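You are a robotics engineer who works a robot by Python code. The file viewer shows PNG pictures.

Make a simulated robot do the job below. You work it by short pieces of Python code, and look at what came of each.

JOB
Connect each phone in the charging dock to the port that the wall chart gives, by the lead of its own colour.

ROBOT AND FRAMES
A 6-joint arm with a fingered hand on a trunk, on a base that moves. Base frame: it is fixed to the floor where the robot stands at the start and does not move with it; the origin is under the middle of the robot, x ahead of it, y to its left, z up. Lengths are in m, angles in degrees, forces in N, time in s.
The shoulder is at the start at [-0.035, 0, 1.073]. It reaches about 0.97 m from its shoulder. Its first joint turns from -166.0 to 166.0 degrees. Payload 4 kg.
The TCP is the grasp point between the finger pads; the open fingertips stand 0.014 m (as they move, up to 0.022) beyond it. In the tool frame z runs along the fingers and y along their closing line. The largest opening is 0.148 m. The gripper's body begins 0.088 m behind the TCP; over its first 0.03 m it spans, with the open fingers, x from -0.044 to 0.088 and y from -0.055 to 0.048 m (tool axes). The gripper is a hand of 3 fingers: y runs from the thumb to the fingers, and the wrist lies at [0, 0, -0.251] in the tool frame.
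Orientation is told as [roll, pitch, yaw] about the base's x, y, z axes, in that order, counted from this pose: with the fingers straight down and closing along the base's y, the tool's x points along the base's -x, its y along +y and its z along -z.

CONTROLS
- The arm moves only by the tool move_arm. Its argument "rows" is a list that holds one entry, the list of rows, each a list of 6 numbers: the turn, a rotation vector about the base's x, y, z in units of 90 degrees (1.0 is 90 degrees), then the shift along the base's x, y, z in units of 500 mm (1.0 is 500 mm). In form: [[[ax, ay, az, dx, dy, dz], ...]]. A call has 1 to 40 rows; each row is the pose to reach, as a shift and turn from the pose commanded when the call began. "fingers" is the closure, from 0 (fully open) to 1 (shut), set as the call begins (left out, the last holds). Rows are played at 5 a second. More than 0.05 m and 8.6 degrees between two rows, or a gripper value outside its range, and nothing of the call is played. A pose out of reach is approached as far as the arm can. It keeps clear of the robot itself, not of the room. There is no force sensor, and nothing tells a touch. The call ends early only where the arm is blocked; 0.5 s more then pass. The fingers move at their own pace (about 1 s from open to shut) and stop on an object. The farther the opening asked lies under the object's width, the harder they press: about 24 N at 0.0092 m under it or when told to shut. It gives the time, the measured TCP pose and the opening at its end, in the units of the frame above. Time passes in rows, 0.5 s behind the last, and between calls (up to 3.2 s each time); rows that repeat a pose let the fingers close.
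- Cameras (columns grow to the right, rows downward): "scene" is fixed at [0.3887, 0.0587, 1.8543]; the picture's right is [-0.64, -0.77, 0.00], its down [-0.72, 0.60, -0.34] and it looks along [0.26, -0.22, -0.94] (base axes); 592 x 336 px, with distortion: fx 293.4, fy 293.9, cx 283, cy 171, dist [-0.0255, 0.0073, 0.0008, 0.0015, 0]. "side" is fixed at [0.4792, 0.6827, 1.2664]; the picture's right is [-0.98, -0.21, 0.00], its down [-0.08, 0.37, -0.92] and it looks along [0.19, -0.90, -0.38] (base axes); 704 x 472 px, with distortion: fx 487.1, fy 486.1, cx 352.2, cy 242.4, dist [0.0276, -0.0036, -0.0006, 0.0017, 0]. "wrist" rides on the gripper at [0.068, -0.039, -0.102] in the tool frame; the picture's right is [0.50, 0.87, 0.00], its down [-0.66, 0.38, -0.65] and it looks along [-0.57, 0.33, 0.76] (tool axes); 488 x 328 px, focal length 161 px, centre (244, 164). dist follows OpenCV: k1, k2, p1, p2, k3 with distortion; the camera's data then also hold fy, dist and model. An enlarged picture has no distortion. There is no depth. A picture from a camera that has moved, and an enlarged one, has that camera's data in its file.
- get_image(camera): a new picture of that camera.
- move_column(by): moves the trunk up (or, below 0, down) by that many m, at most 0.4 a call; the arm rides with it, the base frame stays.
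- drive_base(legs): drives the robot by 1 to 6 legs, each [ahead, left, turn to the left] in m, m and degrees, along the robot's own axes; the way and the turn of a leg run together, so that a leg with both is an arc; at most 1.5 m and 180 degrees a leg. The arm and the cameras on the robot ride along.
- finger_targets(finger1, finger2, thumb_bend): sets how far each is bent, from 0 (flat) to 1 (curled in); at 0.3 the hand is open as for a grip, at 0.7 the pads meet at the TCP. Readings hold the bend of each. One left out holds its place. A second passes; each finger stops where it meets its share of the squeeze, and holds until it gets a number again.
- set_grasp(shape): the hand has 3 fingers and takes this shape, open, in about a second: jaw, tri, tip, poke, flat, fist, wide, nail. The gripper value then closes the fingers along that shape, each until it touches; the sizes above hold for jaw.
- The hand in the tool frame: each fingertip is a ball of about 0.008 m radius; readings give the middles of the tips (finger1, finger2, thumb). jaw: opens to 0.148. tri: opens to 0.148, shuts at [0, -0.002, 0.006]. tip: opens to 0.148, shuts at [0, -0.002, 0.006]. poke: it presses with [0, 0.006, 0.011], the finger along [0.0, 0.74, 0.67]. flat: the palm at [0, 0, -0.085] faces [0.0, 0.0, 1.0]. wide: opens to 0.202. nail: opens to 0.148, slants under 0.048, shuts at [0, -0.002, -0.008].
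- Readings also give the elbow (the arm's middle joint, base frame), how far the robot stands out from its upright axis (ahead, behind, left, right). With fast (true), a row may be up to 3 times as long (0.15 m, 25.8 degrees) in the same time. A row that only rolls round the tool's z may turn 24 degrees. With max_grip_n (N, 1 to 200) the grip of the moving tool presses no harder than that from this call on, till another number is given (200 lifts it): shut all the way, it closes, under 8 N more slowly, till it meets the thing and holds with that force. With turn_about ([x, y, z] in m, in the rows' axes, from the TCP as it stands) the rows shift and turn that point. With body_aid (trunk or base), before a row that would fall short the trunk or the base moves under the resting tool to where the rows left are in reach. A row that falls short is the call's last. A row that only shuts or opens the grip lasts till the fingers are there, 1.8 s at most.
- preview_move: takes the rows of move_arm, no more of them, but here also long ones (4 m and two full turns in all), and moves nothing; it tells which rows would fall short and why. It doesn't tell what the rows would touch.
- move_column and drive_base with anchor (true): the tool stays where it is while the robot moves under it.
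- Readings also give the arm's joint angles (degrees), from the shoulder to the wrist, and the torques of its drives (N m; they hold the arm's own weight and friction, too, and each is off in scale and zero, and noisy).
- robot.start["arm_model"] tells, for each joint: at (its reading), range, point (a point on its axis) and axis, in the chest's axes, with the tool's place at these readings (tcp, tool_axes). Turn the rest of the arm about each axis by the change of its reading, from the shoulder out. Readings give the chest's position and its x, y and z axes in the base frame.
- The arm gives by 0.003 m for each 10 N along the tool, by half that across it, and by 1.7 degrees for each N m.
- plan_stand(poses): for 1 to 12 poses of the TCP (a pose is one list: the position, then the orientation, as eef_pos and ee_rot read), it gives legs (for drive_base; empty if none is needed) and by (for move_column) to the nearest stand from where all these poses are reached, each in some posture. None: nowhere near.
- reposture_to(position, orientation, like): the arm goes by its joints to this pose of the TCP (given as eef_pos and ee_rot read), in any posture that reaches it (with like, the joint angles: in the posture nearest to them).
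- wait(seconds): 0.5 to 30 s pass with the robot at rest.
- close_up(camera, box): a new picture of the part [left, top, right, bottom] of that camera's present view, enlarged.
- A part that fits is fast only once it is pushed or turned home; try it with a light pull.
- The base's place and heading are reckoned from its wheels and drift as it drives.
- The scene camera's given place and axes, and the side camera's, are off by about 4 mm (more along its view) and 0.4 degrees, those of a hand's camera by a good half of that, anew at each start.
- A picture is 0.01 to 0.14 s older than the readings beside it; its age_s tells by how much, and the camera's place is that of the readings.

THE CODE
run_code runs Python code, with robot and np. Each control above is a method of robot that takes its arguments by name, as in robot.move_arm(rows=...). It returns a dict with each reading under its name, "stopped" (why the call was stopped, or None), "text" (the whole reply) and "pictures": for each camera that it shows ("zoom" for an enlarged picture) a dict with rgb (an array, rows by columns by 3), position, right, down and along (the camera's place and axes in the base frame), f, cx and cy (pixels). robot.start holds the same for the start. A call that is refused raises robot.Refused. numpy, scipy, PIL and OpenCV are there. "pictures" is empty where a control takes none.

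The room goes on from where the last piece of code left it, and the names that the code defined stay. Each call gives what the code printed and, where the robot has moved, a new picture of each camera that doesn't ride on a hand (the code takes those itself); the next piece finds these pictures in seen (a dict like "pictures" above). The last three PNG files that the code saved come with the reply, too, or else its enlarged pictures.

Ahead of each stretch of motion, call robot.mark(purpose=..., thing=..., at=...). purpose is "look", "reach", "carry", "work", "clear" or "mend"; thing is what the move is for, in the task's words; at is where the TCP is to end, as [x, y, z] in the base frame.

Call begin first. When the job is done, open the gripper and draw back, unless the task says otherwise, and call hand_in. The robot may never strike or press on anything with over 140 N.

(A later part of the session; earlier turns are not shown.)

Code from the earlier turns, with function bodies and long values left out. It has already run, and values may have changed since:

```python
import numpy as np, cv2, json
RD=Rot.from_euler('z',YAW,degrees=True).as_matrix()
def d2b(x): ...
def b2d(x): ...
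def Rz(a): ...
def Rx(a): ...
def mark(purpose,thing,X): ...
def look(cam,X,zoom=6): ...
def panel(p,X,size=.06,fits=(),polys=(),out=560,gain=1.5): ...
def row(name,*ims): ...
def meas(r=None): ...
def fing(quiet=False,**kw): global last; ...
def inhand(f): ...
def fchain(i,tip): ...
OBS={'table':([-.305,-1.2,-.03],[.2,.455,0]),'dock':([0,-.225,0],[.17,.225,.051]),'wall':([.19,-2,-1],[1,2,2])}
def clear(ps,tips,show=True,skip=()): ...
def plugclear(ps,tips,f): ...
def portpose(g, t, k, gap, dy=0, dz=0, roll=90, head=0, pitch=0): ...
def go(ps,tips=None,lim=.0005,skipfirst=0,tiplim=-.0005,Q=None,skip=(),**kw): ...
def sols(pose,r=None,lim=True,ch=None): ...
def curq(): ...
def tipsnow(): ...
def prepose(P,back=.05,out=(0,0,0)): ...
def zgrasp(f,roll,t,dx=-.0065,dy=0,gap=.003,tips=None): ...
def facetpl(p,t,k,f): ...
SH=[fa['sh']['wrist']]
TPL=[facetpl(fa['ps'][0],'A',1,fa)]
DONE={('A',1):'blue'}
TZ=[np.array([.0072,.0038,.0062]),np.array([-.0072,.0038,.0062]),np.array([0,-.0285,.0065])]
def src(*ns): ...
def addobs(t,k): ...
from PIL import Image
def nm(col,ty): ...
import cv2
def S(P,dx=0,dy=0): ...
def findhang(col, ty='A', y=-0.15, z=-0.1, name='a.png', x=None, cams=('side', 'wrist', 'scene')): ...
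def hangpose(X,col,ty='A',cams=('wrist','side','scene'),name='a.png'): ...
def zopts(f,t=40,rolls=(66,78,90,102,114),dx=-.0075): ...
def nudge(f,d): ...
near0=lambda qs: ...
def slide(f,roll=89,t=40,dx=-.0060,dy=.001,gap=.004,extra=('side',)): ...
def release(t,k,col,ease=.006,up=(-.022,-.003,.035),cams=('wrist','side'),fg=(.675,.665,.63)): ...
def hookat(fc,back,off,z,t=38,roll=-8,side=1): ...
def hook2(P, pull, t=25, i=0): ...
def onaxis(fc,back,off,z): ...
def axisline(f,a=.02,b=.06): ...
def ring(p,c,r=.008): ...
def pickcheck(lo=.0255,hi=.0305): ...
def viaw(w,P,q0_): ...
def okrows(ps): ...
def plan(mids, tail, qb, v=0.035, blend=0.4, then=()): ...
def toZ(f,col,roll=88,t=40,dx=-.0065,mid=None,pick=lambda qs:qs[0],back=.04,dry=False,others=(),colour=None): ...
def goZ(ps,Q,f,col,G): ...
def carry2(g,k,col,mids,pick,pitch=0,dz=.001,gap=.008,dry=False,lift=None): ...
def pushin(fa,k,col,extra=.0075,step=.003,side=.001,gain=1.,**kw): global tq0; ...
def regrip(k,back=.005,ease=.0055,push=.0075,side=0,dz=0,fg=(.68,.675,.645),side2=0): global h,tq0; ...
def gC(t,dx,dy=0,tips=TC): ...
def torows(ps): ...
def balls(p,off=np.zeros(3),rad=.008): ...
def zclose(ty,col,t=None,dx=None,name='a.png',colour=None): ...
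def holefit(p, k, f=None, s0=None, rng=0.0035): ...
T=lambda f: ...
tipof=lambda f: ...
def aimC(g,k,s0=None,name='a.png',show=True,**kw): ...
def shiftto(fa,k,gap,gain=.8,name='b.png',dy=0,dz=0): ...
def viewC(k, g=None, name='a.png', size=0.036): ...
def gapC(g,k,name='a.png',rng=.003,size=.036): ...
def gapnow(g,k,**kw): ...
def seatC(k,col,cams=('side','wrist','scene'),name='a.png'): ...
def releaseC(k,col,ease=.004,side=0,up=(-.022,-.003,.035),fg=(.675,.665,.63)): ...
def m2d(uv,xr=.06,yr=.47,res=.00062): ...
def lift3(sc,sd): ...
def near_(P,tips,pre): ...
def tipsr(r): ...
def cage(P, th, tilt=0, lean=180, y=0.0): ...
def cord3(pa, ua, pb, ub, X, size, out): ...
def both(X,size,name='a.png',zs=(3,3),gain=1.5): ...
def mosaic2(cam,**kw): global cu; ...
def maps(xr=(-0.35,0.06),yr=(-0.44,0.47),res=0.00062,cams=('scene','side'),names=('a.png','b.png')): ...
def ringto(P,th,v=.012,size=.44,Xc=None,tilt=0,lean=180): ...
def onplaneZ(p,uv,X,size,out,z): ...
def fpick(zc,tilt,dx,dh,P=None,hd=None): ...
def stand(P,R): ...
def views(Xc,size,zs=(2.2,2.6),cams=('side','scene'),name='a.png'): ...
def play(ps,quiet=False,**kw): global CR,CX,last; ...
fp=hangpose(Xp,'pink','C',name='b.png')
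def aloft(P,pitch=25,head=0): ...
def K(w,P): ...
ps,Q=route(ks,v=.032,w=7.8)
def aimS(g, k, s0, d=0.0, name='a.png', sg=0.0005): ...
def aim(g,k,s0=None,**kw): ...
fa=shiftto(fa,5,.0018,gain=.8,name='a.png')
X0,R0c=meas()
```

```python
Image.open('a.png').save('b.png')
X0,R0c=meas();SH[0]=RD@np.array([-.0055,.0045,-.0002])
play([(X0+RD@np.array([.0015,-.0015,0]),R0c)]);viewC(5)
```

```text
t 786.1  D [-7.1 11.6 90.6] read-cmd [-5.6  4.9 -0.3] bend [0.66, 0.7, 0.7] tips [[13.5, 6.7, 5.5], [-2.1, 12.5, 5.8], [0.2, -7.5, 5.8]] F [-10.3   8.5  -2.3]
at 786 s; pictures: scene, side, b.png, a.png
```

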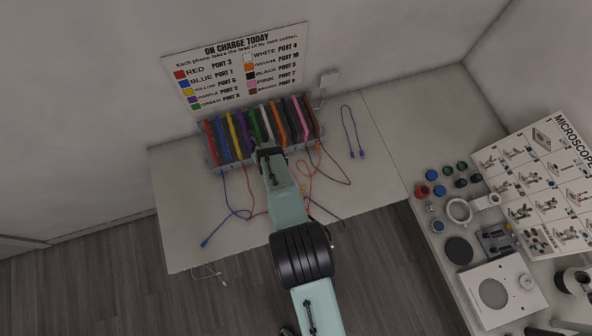

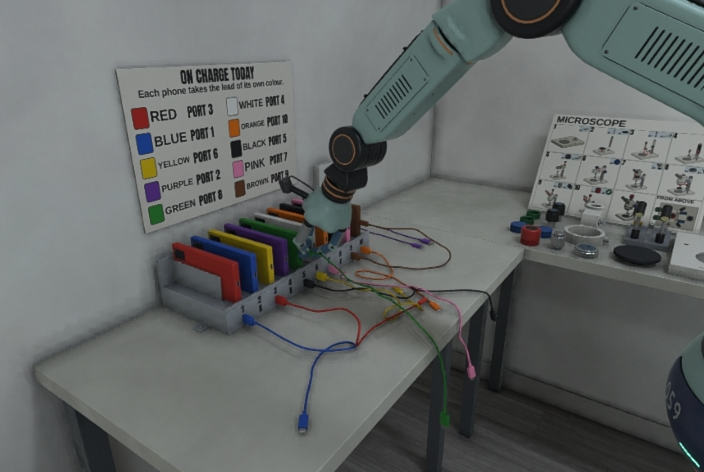

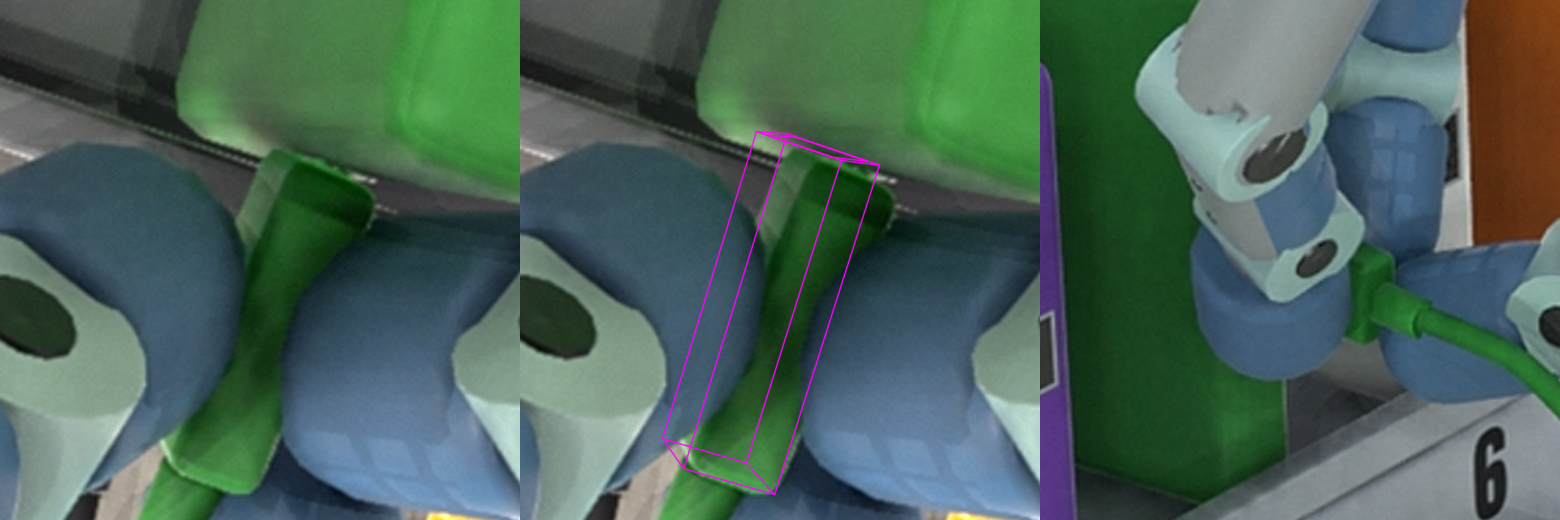

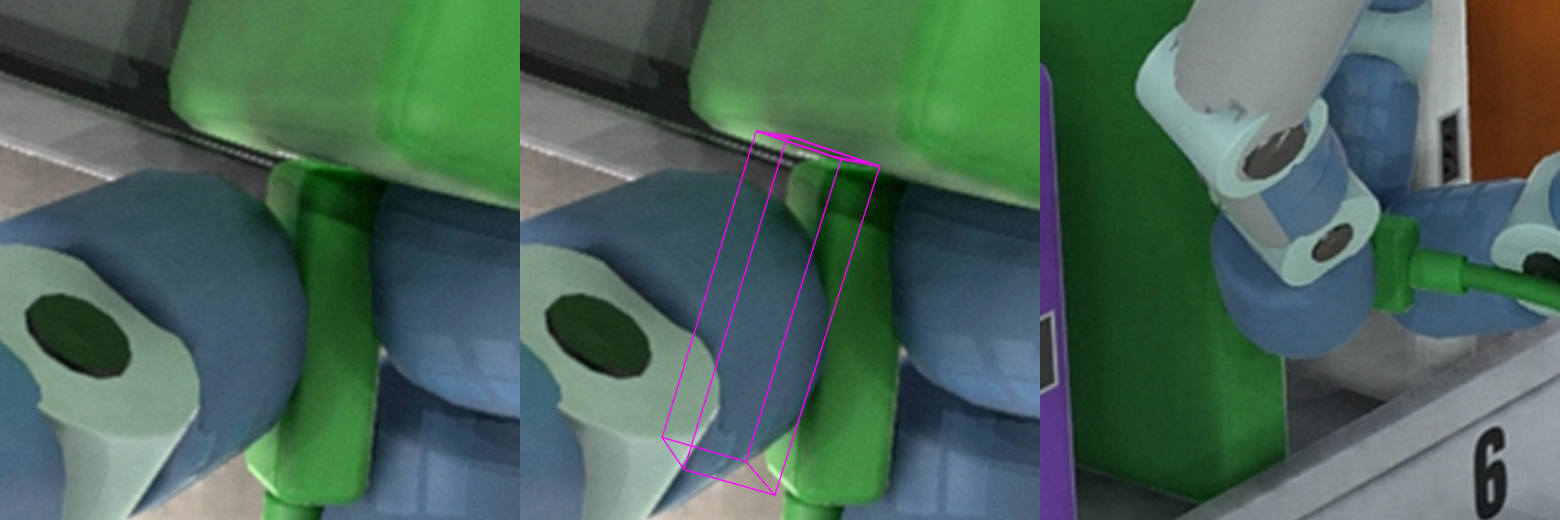

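```python
fs=releaseC(5,'green',ease=.004,side=.0045)
```

```text
dock:23.8 nail2@0 | ph6:2.3 f1L1@0 | ph5:2.0 nail1@0
seat C 5 depth 6.9 of 6.4 [-0.5  0.6] [-2.4  2.5 90.7] inl 0.70/53
at 790 s; pictures: scene, side, a.png
```

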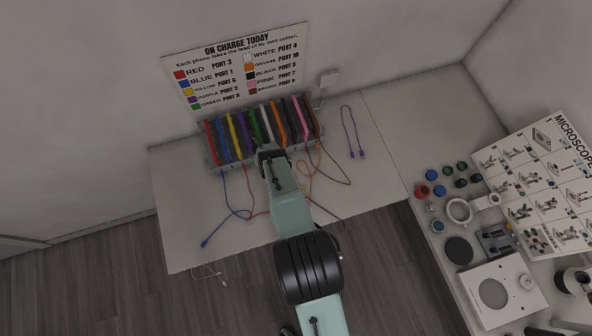

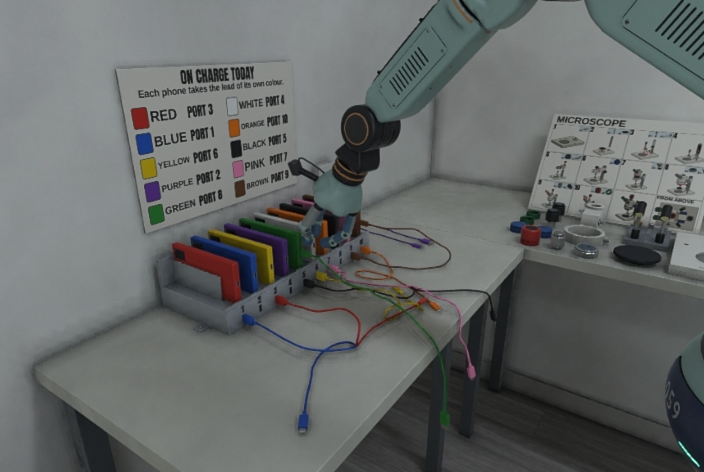

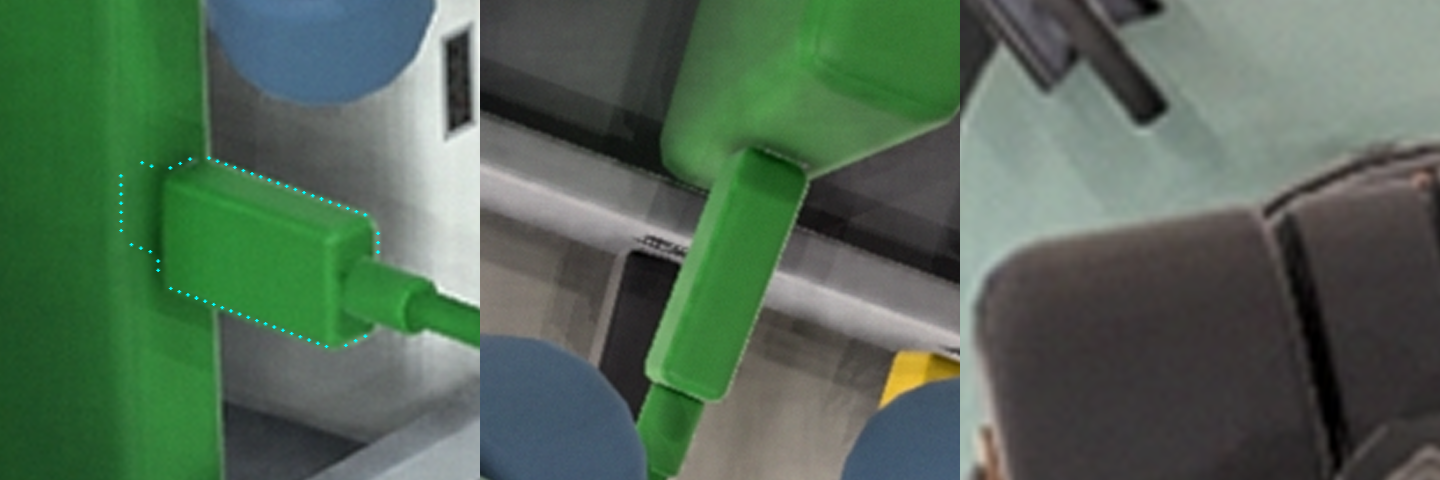

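```python
DONE[('C',5)]='green';addobs('C',5)
Xc=d2b([-.2,-.03,.01])
row('a.png',panel(look('side',Xc,4),Xc,.2,out=900,gain=1.5),panel(look('scene',Xc,4),Xc,.25,out=900,gain=1.5))
r=robot.get_image(camera='wrist');Image.fromarray(r['pictures']['wrist']['rgb']).resize((1220,820),Image.LANCZOS).save('b.png')
Xh=findhang('green','A',.03,-.16,cams=('side','scene'),name='c.png')
```

```text
at [-318.   10. -179.] score 0.0045 2
at 790 s; pictures: a.png, b.png, c.png
```

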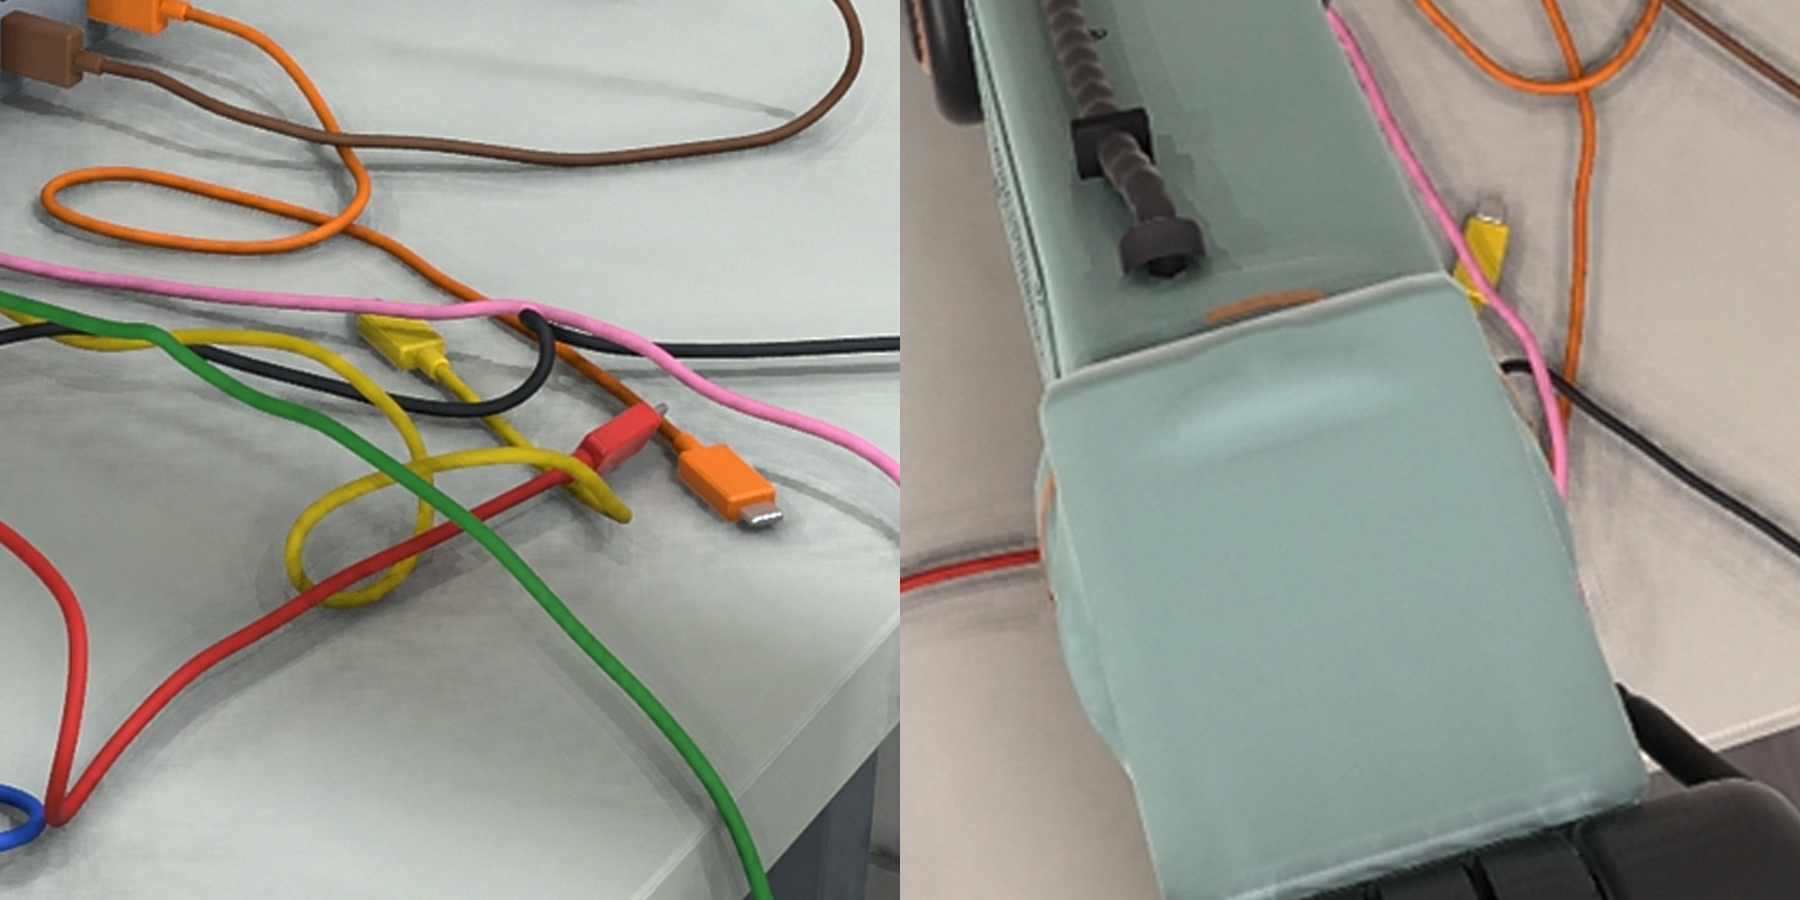

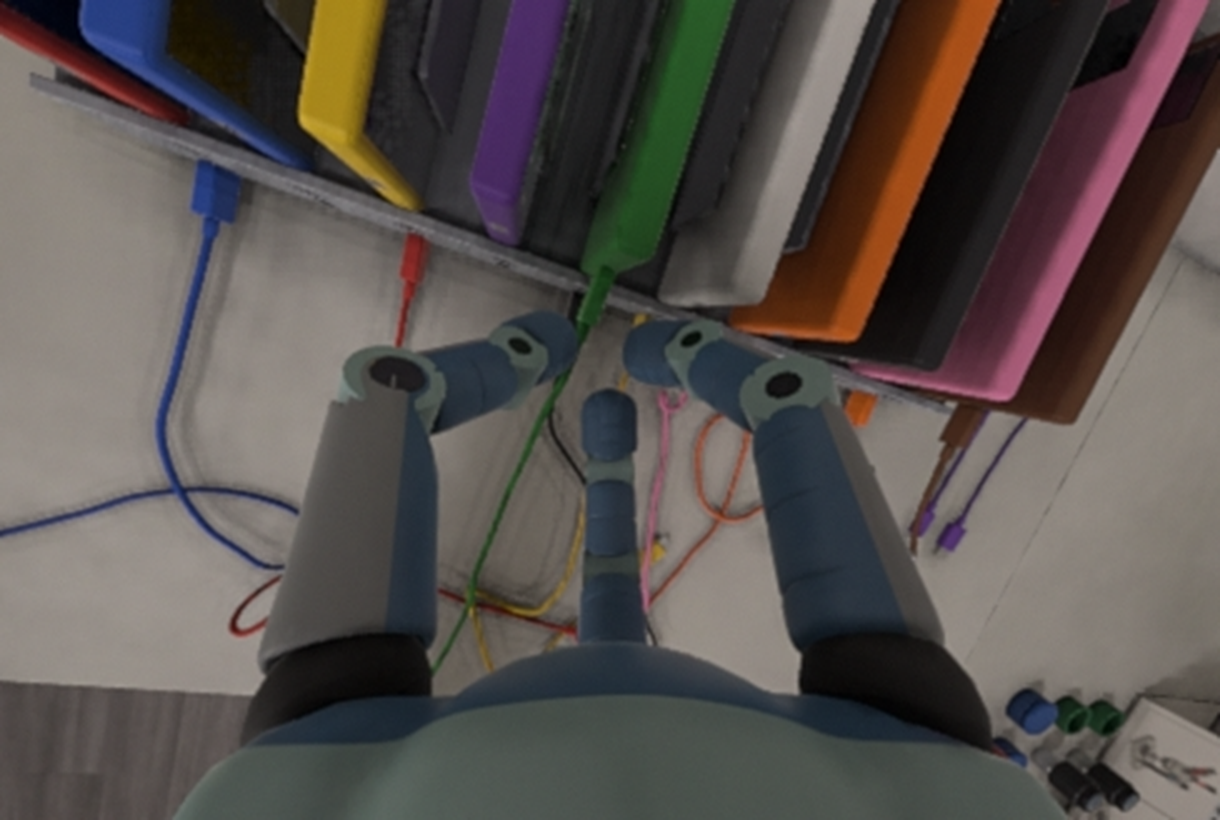

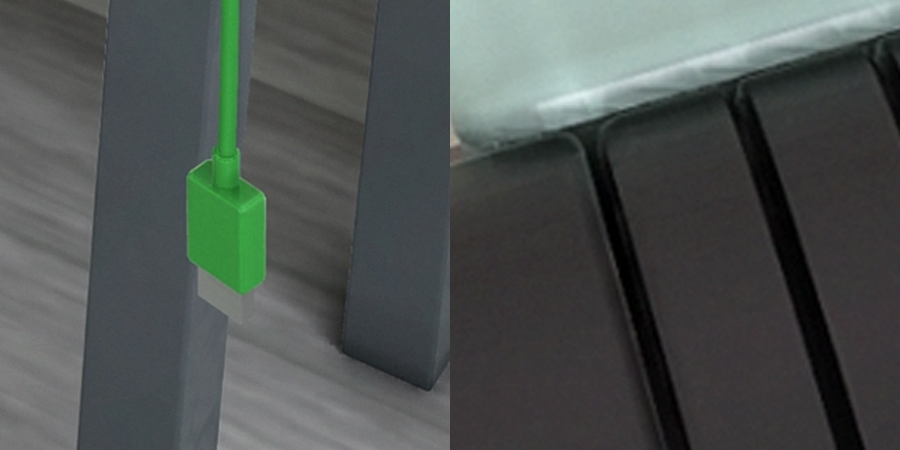

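```python
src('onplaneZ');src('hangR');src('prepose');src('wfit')
pa=look('side',Xc,4);print(onplaneZ(pa,(740,830),Xc,.2,900,.002))
q=look('side',Xh,6);ray_=(Xh-q['position'])/np.linalg.norm(Xh-q['position']);print(ray_@RD)
X1=Xh+ray_*((.035-b2d(Xh)[1])/(ray_@RD)[1]);print(b2d(X1))
f=hangpose(X1,'green','A',cams=('side',));zopts(f,40,dx=-.0065)
```

```text
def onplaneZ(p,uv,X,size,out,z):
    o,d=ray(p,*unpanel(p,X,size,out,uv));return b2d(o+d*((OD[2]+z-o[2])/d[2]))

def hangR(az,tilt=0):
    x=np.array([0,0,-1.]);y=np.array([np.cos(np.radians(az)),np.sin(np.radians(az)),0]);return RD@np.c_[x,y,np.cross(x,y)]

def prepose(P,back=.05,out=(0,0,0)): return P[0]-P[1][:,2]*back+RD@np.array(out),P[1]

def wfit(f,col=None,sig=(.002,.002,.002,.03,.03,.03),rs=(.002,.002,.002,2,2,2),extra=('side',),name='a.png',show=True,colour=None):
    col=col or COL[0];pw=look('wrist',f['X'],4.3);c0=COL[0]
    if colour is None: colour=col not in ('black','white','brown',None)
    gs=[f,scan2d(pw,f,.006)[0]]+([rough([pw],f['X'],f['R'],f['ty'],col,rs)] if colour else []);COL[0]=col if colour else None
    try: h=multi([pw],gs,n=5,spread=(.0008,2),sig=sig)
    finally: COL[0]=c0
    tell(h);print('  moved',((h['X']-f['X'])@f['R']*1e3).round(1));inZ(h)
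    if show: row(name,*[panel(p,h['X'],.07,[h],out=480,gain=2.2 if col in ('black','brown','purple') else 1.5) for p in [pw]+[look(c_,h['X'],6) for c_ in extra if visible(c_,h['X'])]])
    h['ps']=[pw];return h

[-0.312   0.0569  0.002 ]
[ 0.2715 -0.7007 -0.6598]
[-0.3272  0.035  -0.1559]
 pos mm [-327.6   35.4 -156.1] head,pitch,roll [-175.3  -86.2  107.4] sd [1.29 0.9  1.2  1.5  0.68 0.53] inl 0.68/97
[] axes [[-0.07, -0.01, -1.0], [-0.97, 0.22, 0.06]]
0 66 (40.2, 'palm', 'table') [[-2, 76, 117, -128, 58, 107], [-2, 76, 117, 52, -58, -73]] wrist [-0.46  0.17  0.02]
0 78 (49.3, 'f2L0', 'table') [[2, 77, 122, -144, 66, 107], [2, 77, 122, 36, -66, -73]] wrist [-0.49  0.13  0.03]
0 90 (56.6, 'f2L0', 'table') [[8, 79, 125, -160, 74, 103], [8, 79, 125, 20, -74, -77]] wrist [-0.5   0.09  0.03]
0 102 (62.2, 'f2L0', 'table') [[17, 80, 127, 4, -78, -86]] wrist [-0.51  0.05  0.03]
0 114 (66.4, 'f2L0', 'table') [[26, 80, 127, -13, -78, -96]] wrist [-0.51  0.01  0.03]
at 790 s; pictures: a.png
```

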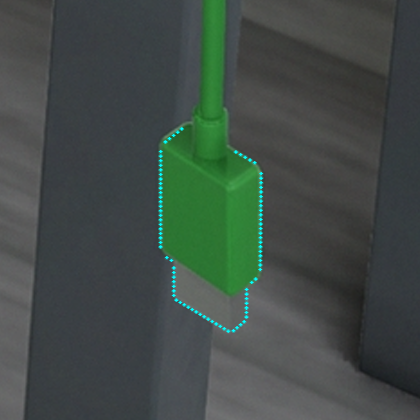

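```python
f=dict(f,X=f['X']+ray_*((.048-b2d(f['X'])[1])/(ray_@RD)[1]));print(b2d(f['X']))
def approach(f,col,roll,t,dx,mids,pick=near0,back=.055,dry=False,others=(),cams=('wrist','side','scene')):
    G=zgrasp(f,roll,t,dx=dx,gap=.005,tips=TZ);Pp=prepose(G,back);qb=pick(sols(Pp));ps,Q=plan(mids,[Pp],qb,v=.04)
    print('plug',plugclear(ps,TZ,f),[plugclear(ps,TZ,o) for o in others])
    if dry: clear(ps,TZ);return f
    mark('reach',nm(col,f['ty']),G[0]);fing(finger1=.70,finger2=.70,thumb_bend=.59,quiet=True);go(ps,tips=TZ,Q=Q)
    return f
mids=[(.05,(-.12,.03,.17)),(.4,(-.32,.07,.12)),(.75,(-.385,.07,-.03))]
approach(f,'green',92,40,-.0065,mids,dry=True,others=(fp,));clear([meas()],TZ)
```

```text
[-0.3325  0.048  -0.1442]
Traceback (most recent call last):
  File "code531", line 9, in <module>
    approach(f,'green',92,40,-.0065,mids,dry=True,others=(fp,));clear([meas()],TZ)
    ~~~~~~~~^^^^^^^^^^^^^^^^^^^^^^^^^^^^^^^^^^^^^^^^^^^^^^^^^^^
  File "code531", line 3, in approach
    G=zgrasp(f,roll,t,dx=dx,gap=.005,tips=TZ);Pp=prepose(G,back);qb=pick(sols(Pp));ps,Q=plan(mids,[Pp],qb,v=.04)
                                                                                        ~~~~^^^^^^^^^^^^^^^^^^^^
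  File "code396", line 18, in plan
    raise RuntimeError(f'no path {err}')
RuntimeError: no path key 1 out of reach [[21.0, 20.0, 145.0, 163.0, 22.0, -124.0], [21.0, 20.0, 145.0, -17.0, -22.0, 56.0]]
at 790 s; pictures: none, as the robot has not moved
```

```python
print(curq().round())
for mids in ([(.0,(-.12,.03,.17)),(.15,(-.31,.08,.10)),(.5,(-.37,.085,-.03))],[(.0,(-.12,.03,.17)),(.2,(-.33,.09,.06)),(.6,(-.375,.085,-.05))]):
    try: approach(f,'green',92,40,-.0065,mids,dry=True,others=(fp,))
    except Exception as e: print(e)
```

```text
[25. 44. 86.  7. 16. 91.]
rows 31 variant 0 7.8 from [ 7. 16. 91.] to [ 23. -80. -72.] twist (180, 186) q3 141.0
plug (np.float64(0.0271), 'nail2', 30) [(np.float64(0.0755), 'f3L1', 30)]
table:25.4 f1L1@14 | table:25.9 f1L2@14 | plC5:28.2 nail1@0 | coC5:23.2 nail2@0
rows 30 variant 0 7.8 from [ 7. 16. 91.] to [ 23. -80. -72.] twist (180, 186) q3 141.0
plug (np.float64(0.0271), 'nail2', 29) [(np.float64(0.0755), 'f3L1', 29)]
table:24.6 f1L1@13 | table:25.1 f1L2@13 | plC5:28.5 nail1@0 | coC5:23.4 nail2@0
at 790 s; pictures: scene, side
```

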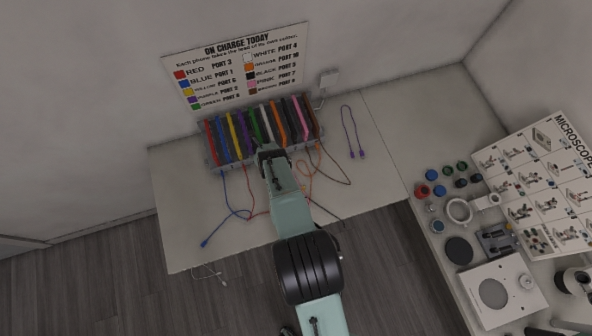

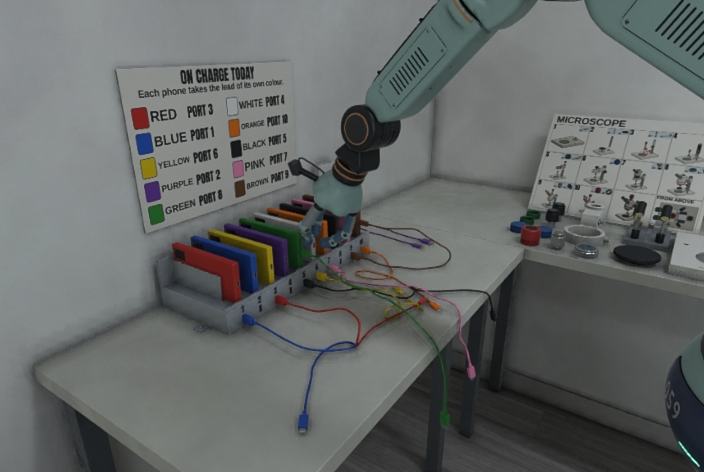

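```python
mids=[(.0,(-.12,.03,.17)),(.15,(-.34,.09,.07)),(.55,(-.39,.09,-.045))]
approach(f,'green',92,40,-.0065,mids,others=(fp,))
Xh=findhang('green','A',.045,-.15,name='b.png');f=hangpose(Xh,'green','A');zopts(f,40,(78,90,102),dx=-.0065)
```

```text
rows 32 variant 0 7.8 from [ 7. 16. 91.] to [ 23. -80. -72.] twist (180, 188) q3 142.0
plug (np.float64(0.0271), 'nail2', 31) [(np.float64(0.0755), 'f3L1', 31)]
plC5:28.1 nail1@0 | coC5:23.2 nail2@0
t 797.4  D [-372.9   70.5  -95.7] read-cmd [-1.7  0.4  0.8] bend [0.69, 0.69, 0.59] tips [[7.9, 3.8, 6.6], [-6.6, 3.6, 5.6], [0.3, -27.6, 5.1]] F [ 19.9  -3.1 -19.1]
at [-335.   53. -139.] score 0.0129 3
 pos mm [-333.9   52.2 -139.7] head,pitch,roll [-164.7  -86.4  -57.9] sd [0.3  0.82 0.24 0.47 0.19 0.3 ] inl 0.70/216
[[-0.1, 0.1, -0.3], [-0.2, 0.3, -0.1]] axes [[-0.06, -0.02, -1.0], [0.96, -0.29, -0.05]]
1 78 (43.1, 'f2L0', 'table') [[-4, 75, 122, -135, 63, 108], [-4, 75, 122, 45, -63, -72]] wrist [-0.49  0.16  0.04]
1 90 (50.1, 'f2L0', 'table') [[2, 76, 127, -151, 71, 106], [2, 76, 127, 29, -71, -74]] wrist [-0.51  0.13  0.04]
1 102 (55.7, 'f2L0', 'table') [[9, 77, 129, 14, -78, -81]] wrist [-0.52  0.09  0.04]
at 797 s; pictures: scene, side, b.png, a.png
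```

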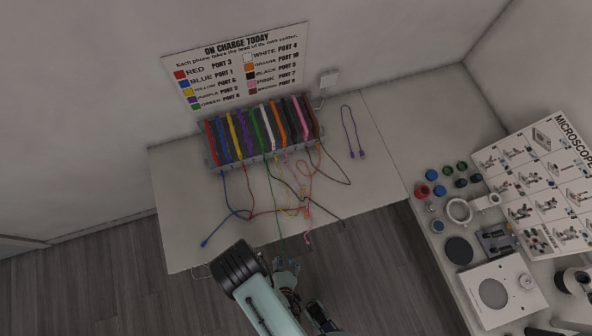

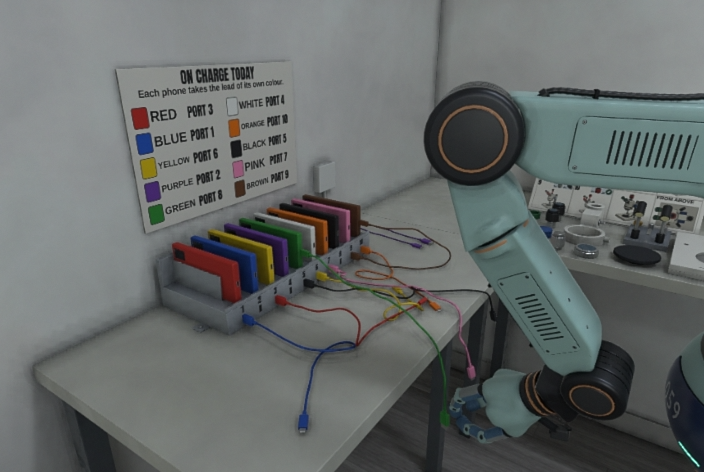

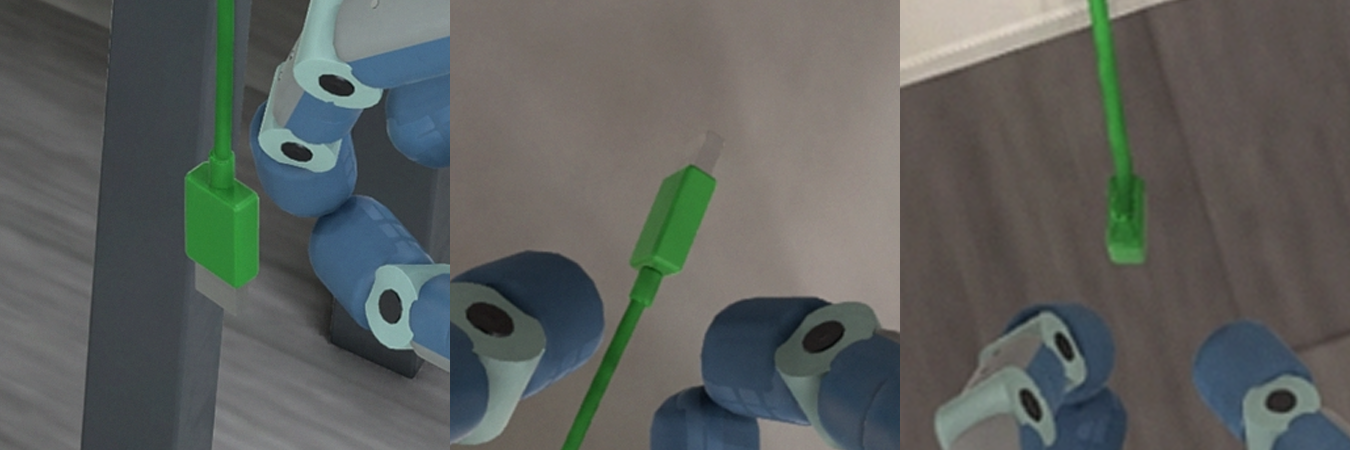

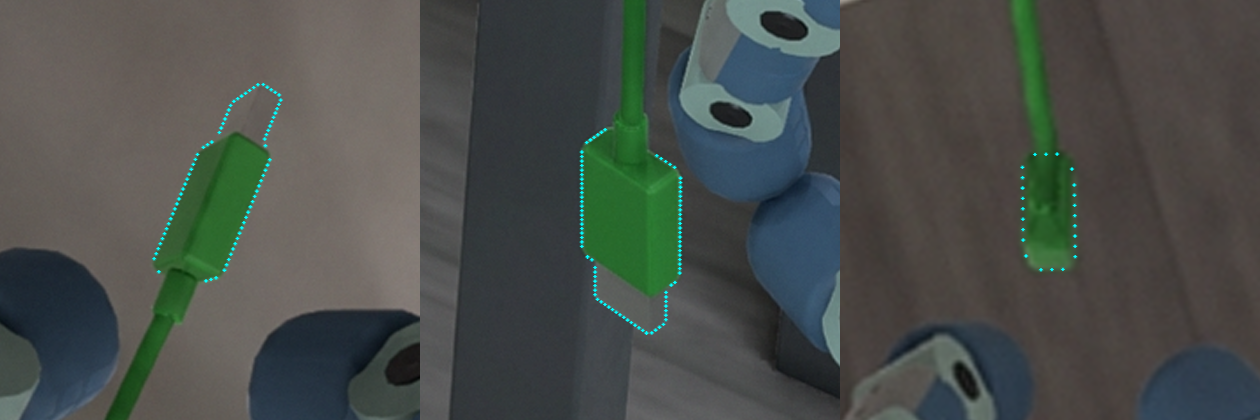

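```python
f=dict(f,R=f['R']@Rx(180));f=slide(f,91,40,-.0065,dy=.001,extra=('side','scene'))
```

```text
(np.float64(0.0035), 'f3L2', 5)

 pos mm [-332.4   52.7 -139.7] head,pitch,roll [-162.1  -86.9  124.8] sd [0.18 0.66 0.16 0.4  0.27 1.  ] inl 0.71/101
  moved [-0.1 -1.3  1. ]
balls f1,f2,th in plug [[-0.1, 7.4, 14.9], [-11.7, -1.3, 14.9], [-7.1, 3.2, -16.4]] wrist dir [-0.65  0.76 -0.  ]
at 799 s; pictures: scene, side, a.png
```

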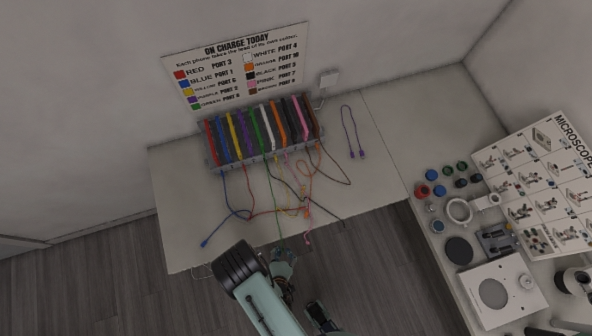

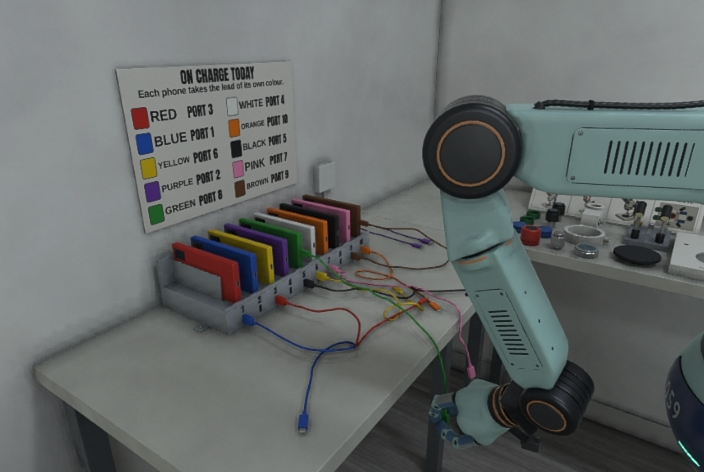

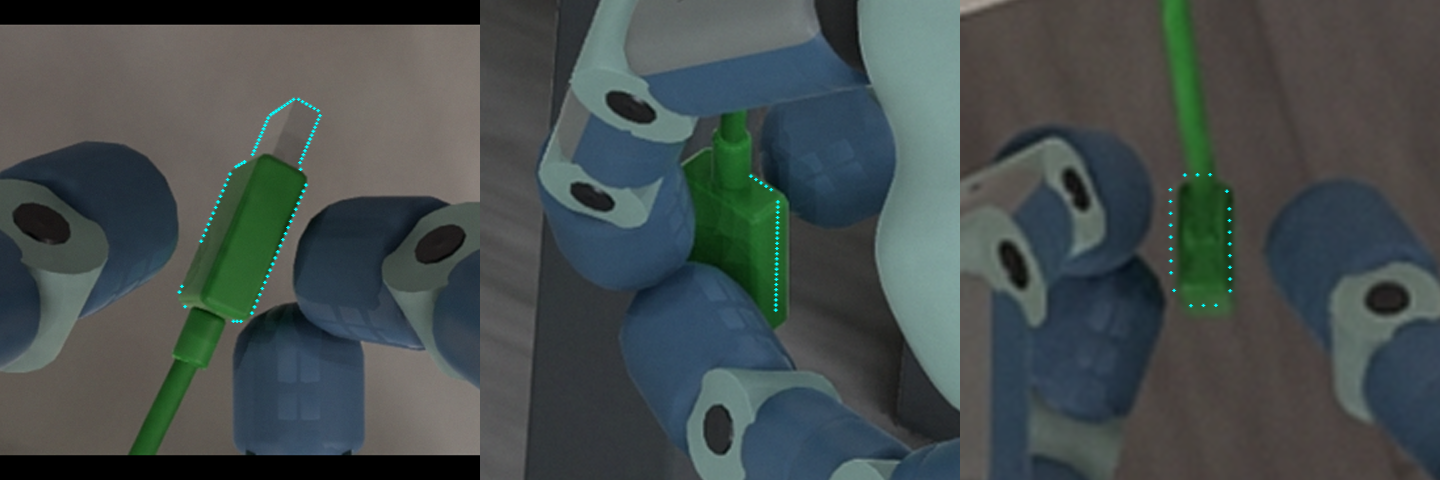

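```python
nudge(f,[-.0003,-.0022,0]);h=zclose('A','green',colour=True)
```

```text
t 800.8  D [-333.4   65.  -129.1] read-cmd [-0.8  1.  -0.8] bend [0.68, 0.68, 0.7] tips [[7.2, 7.9, 5.4], [-8.5, 8.0, 6.3], [0.1, -9.8, 8.0]] F [ 18.5  -4.7 -17.1]
inl 0.76/70
balls f1,f2,th in plug [[-0.7, 5.0, 8.6], [-11.5, -6.4, 8.9], [-4.8, -1.4, -9.1]] wrist dir [-0.68  0.73  0.04]
at 801 s; pictures: scene, side, a.png
```

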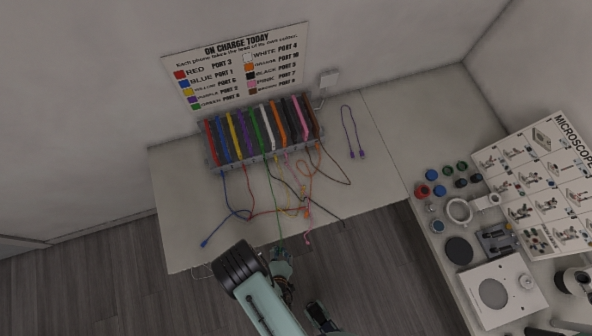

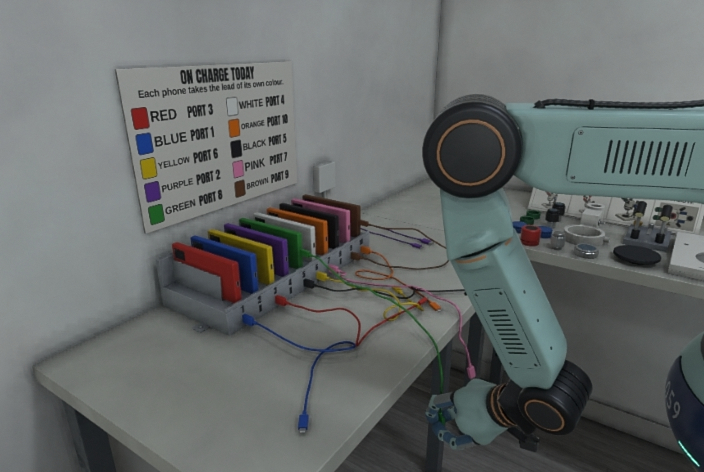

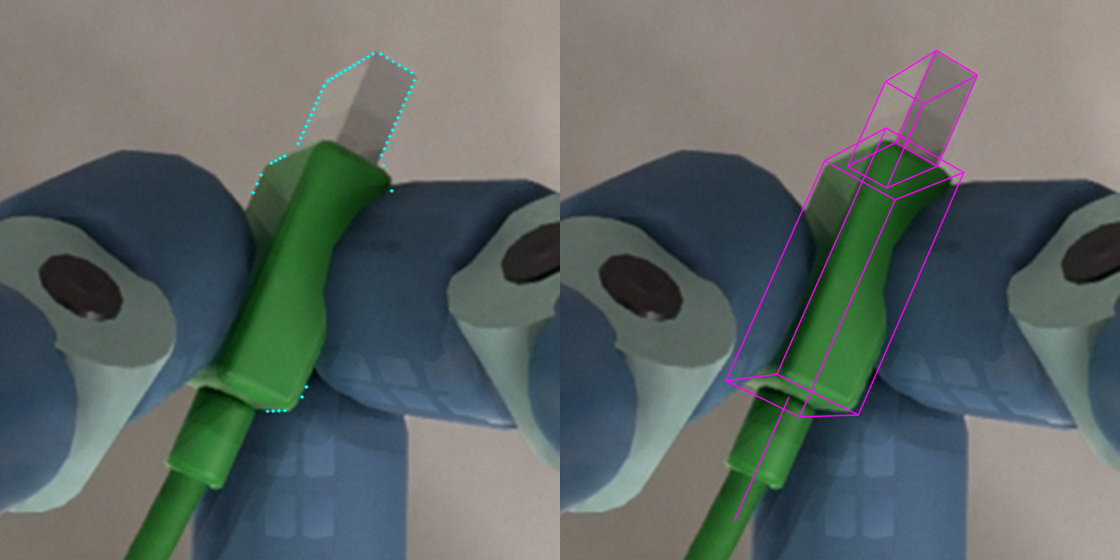

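```python
g=inhand(h);print(curq().round(),S(portpose(g,'A',8,.008)))
for gap in (.008,0,-.009): P=portpose(g,'A',8,gap);print(gap,end=' ');clear([P],tipsnow())
mids=[(.08,(-.375,.08,-.08)),(.4,(-.345,.13,.07)),(.62,(-.23,.20,.13)),(.85,(-.18,.05,.14)),(.97,(-.125,-.085,.09))]
ps=carry2(g,8,'green',mids,near0,dry=True,lift=.02)
print(max(np.linalg.norm(b2d(p[0])-[-.03,.021,.085]) for p in ps))
```

```text
[  3.  76. 127.  28. -72. -75.] [[38, 58, 89, 129, 21, -51], [38, 58, 89, -51, -21, 129]]
0.008 table:0.3 f2L1@0 | table:0.8 f2L2@0 | dock:15.8 f1L1@0 | dock:16.3 f1L2@0 | ph8:23.0 f1L1@0 | ph8:23.5 f1L2@0 | plA7:13.7 f3L1@0 | plA7:14.2 f3L2@0 | coA7:4.7 f3L1@0 | coA7:5.2 f3L2@0 | plA9:19.5 f1L1@0 | plA9:19.1 f1L2@0 | coA9:13.7 f2L1@0 | coA9:14.2 f2L2@0
0 table:0.3 f2L1@0 | table:0.8 f2L2@0 | dock:7.8 f1L1@0 | dock:8.3 f1L2@0 | ph8:15.4 f1L1@0 | ph8:15.9 f1L2@0 | plA7:7.5 f3L1@0 | plA7:8.0 f3L2@0 | coA7:4.7 f3L1@0 | coA7:5.2 f3L2@0 | plA9:19.4 f1L1@0 | plA9:18.8 f1L2@0 | coA9:12.4 f2L1@0 | coA9:14.1 f2L2@0
-0.009 table:0.3 f2L1@0 | table:0.8 f2L2@0 | dock:-1.2 f1L1@0 | dock:-0.7 f1L2@0 | ph8:7.2 f1L1@0 | ph8:7.7 f1L2@0 | plA7:3.1 f3L1@0 | plA7:3.6 f3L2@0 | coA7:4.7 f3L1@0 | coA7:5.2 f3L2@0 | plA9:19.4 f1L1@0 | plA9:18.8 f1L2@0 | coA9:11.5 f2L1@0 | coA9:14.1 f2L2@0
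Traceback (most recent call last):
  File "code536", line 4, in <module>
    ps=carry2(g,8,'green',mids,near0,dry=True,lift=.02)
  File "code409", line 4, in carry2
    ps,Q=plan(mids,[(Pin[0]+RD@np.array([-.02,0,lift]),Pin[1]),Pin],qb)
         ~~~~^^^^^^^^^^^^^^^^^^^^^^^^^^^^^^^^^^^^^^^^^^^^^^^^^^^^^^^^^^
  File "code396", line 18, in plan
    raise RuntimeError(f'no path {err}')
RuntimeError: no path key 1 out of reach [[-7.0, 36.0, 148.0, -142.0, 51.0, 145.0], [-7.0, 36.0, 148.0, 38.0, -51.0, -35.0]]
at 801 s; pictures: none, as the robot has not moved
```

```python
print(OBS['dock'],OBS['table'])
tn=tipsnow();m=(tn[0]+tn[1])/2
def regr(g,dt,dx=0,dy=0):
    # plug turned by dt about its thickness axis round the finger pair, and shifted
    Rn=g['R']@Rz(dt);c=g['R'].T@(m-g['X'])+[dx,dy,0];return dict(g,R=Rn,X=m-Rn@c)
for dt in (0,4,8,12,16):
  for dx,dy in ((0,0),(-.001,.0015)):
    g2=regr(g,dt,dx,dy);b=(np.array(tn)-g2['X'])@g2['R']*1e3;wd=-g2['R'].T[:,2];P=portpose(g2,'A',8,-.009);c=clear([P],tn,show=False)
    print(dt,dx,dy,b[:2,:2].round(1).tolist(),round(np.degrees(np.arctan2(-wd[0],wd[1]))),{k:(round(v[0]*1e3,1),v[1]) for k,v in c.items() if k in ('table','tabletip','dock','docktip','ph','plA7')})
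```

```text
([0, -0.225, 0], [0.17, 0.225, 0.051]) ([-0.3052, -1.2, -0.028], [0.2, 0.4555, 0])
0 0 0 [[-0.7, 5.0], [-11.5, -6.4]] 43 {'table': (np.float64(0.3), 'f2L1'), 'tabletip': (np.float64(0.8), 'f2L2'), 'dock': (np.float64(-1.2), 'f1L1'), 'docktip': (np.float64(-0.7), 'f1L2'), 'ph': (np.float64(7.2), 'f1L1'), 'plA7': (np.float64(3.1), 'f3L1')}
0 -0.001 0.0015 [[-1.7, 6.5], [-12.5, -4.9]] 43 {'table': (np.float64(1.8), 'f2L1'), 'tabletip': (np.float64(2.3), 'f2L2'), 'dock': (np.float64(-0.2), 'f1L1'), 'docktip': (np.float64(0.3), 'f1L2'), 'ph': (np.float64(8.0), 'f1L1'), 'plA7': (np.float64(3.5), 'f3L1')}
4 0 0 [[-0.3, 4.6], [-11.9, -6.0]] 39 {'table': (np.float64(2.1), 'f2L1'), 'tabletip': (np.float64(2.6), 'f2L2'), 'dock': (np.float64(-3.0), 'f1L1'), 'docktip': (np.float64(-2.5), 'f1L2'), 'ph': (np.float64(5.8), 'f1L1'), 'plA7': (np.float64(3.0), 'f3L1')}
4 -0.001 0.0015 [[-1.3, 6.1], [-12.9, -4.5]] 39 {'table': (np.float64(3.6), 'f2L1'), 'tabletip': (np.float64(4.1), 'f2L2'), 'dock': (np.float64(-2.0), 'f1L1'), 'docktip': (np.float64(-1.5), 'f1L2'), 'ph': (np.float64(6.4), 'f1L1'), 'plA7': (np.float64(3.4), 'f3L1')}
8 0 0 [[0.1, 4.2], [-12.2, -5.6]] 35 {'table': (np.float64(4.0), 'f2L1'), 'tabletip': (np.float64(3.2), 'nail3'), 'dock': (np.float64(-4.7), 'f1L1'), 'docktip': (np.float64(-4.2), 'f1L2'), 'ph': (np.float64(4.5), 'f1L1'), 'plA7': (np.float64(3.0), 'f3L1')}
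8 -0.001 0.0015 [[-0.9, 5.7], [-13.2, -4.1]] 35 {'table': (np.float64(5.5), 'f2L1'), 'tabletip': (np.float64(4.7), 'nail3'), 'dock': (np.float64(-3.7), 'f1L1'), 'docktip': (np.float64(-3.2), 'f1L2'), 'ph': (np.float64(5.1), 'f1L1'), 'plA7': (np.float64(3.4), 'f3L1')}
12 0 0 [[0.4, 3.7], [-12.6, -5.2]] 31 {'table': (np.float64(5.8), 'f2L1'), 'tabletip': (np.float64(2.9), 'nail3'), 'dock': (np.float64(-6.4), 'f1L1'), 'docktip': (np.float64(-5.9), 'f1L2'), 'ph': (np.float64(3.5), 'f1L1'), 'plA7': (np.float64(3.0), 'f3L1')}
12 -0.001 0.0015 [[-0.6, 5.2], [-13.6, -3.7]] 31 {'table': (np.float64(7.3), 'f2L1'), 'tabletip': (np.float64(4.4), 'nail3'), 'dock': (np.float64(-5.4), 'f1L1'), 'docktip': (np.float64(-4.9), 'f1L2'), 'ph': (np.float64(3.8), 'f1L1'), 'plA7': (np.float64(3.4), 'f3L1')}
16 0 0 [[0.7, 3.3], [-12.9, -4.7]] 27 {'table': (np.float64(7.7), 'f2L1'), 'tabletip': (np.float64(2.8), 'nail3'), 'dock': (np.float64(-8.0), 'f1L1'), 'docktip': (np.float64(-7.5), 'f1L2'), 'ph': (np.float64(2.7), 'f1L1'), 'plA7': (np.float64(3.0), 'f3L1')}
16 -0.001 0.0015 [[-0.3, 4.8], [-13.9, -3.2]] 27 {'table': (np.float64(9.2), 'f2L1'), 'tabletip': (np.float64(4.3), 'nail3'), 'dock': (np.float64(-7.0), 'f1L1'), 'docktip': (np.float64(-6.5), 'f1L2'), 'ph': (np.float64(2.9), 'f1L1'), 'plA7': (np.float64(3.4), 'f3L1')}
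at 801 s; pictures: none, as the robot has not moved
```

```python
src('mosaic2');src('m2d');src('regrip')
xr=(-.16,.02);yr=(-.21,-.02);res=.00022
im=np.ascontiguousarray(mosaic2('scene',xr=xr,yr=yr,res=res))
px=lambda P:(int((yr[1]-P[1])/res),int((xr[1]-P[0])/res))
for gap,colr in ((.003,(0,255,255)),(-.009,(255,0,255))):
    P=portpose(g,'A',8,gap)
    for i in (1,2):
        J=np.array([b2d(P[0]+P[1]@j) for j in fchain(i,tn[i])]);print(gap,i,(J[1:]*1e3).round())
        for a,b in zip(J[1:-1],J[2:]): cv2.line(im,px(a),px(b),colr,2)
        for a in J[2:]: cv2.circle(im,px(a),int(.007/res),colr,1)
Image.fromarray(im).save('a.png')
```

```text
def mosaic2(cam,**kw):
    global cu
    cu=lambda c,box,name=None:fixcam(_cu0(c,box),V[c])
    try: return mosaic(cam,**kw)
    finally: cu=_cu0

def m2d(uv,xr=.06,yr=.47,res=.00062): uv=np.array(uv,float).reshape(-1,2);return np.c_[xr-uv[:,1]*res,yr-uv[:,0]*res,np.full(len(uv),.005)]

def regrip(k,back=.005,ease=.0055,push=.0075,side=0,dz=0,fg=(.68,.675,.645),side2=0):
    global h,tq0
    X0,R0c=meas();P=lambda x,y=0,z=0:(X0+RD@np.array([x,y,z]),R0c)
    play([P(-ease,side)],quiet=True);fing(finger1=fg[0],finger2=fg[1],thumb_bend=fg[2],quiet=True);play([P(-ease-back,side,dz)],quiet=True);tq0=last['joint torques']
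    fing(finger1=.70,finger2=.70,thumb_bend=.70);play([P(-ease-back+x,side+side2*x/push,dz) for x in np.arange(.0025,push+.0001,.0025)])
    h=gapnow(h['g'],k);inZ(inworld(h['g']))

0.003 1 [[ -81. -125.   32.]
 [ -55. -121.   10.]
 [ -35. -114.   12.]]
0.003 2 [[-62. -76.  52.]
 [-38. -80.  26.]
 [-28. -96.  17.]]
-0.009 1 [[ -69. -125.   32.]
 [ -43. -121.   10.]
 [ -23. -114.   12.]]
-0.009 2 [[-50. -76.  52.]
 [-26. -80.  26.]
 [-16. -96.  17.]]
at 801 s; pictures: a.png
```

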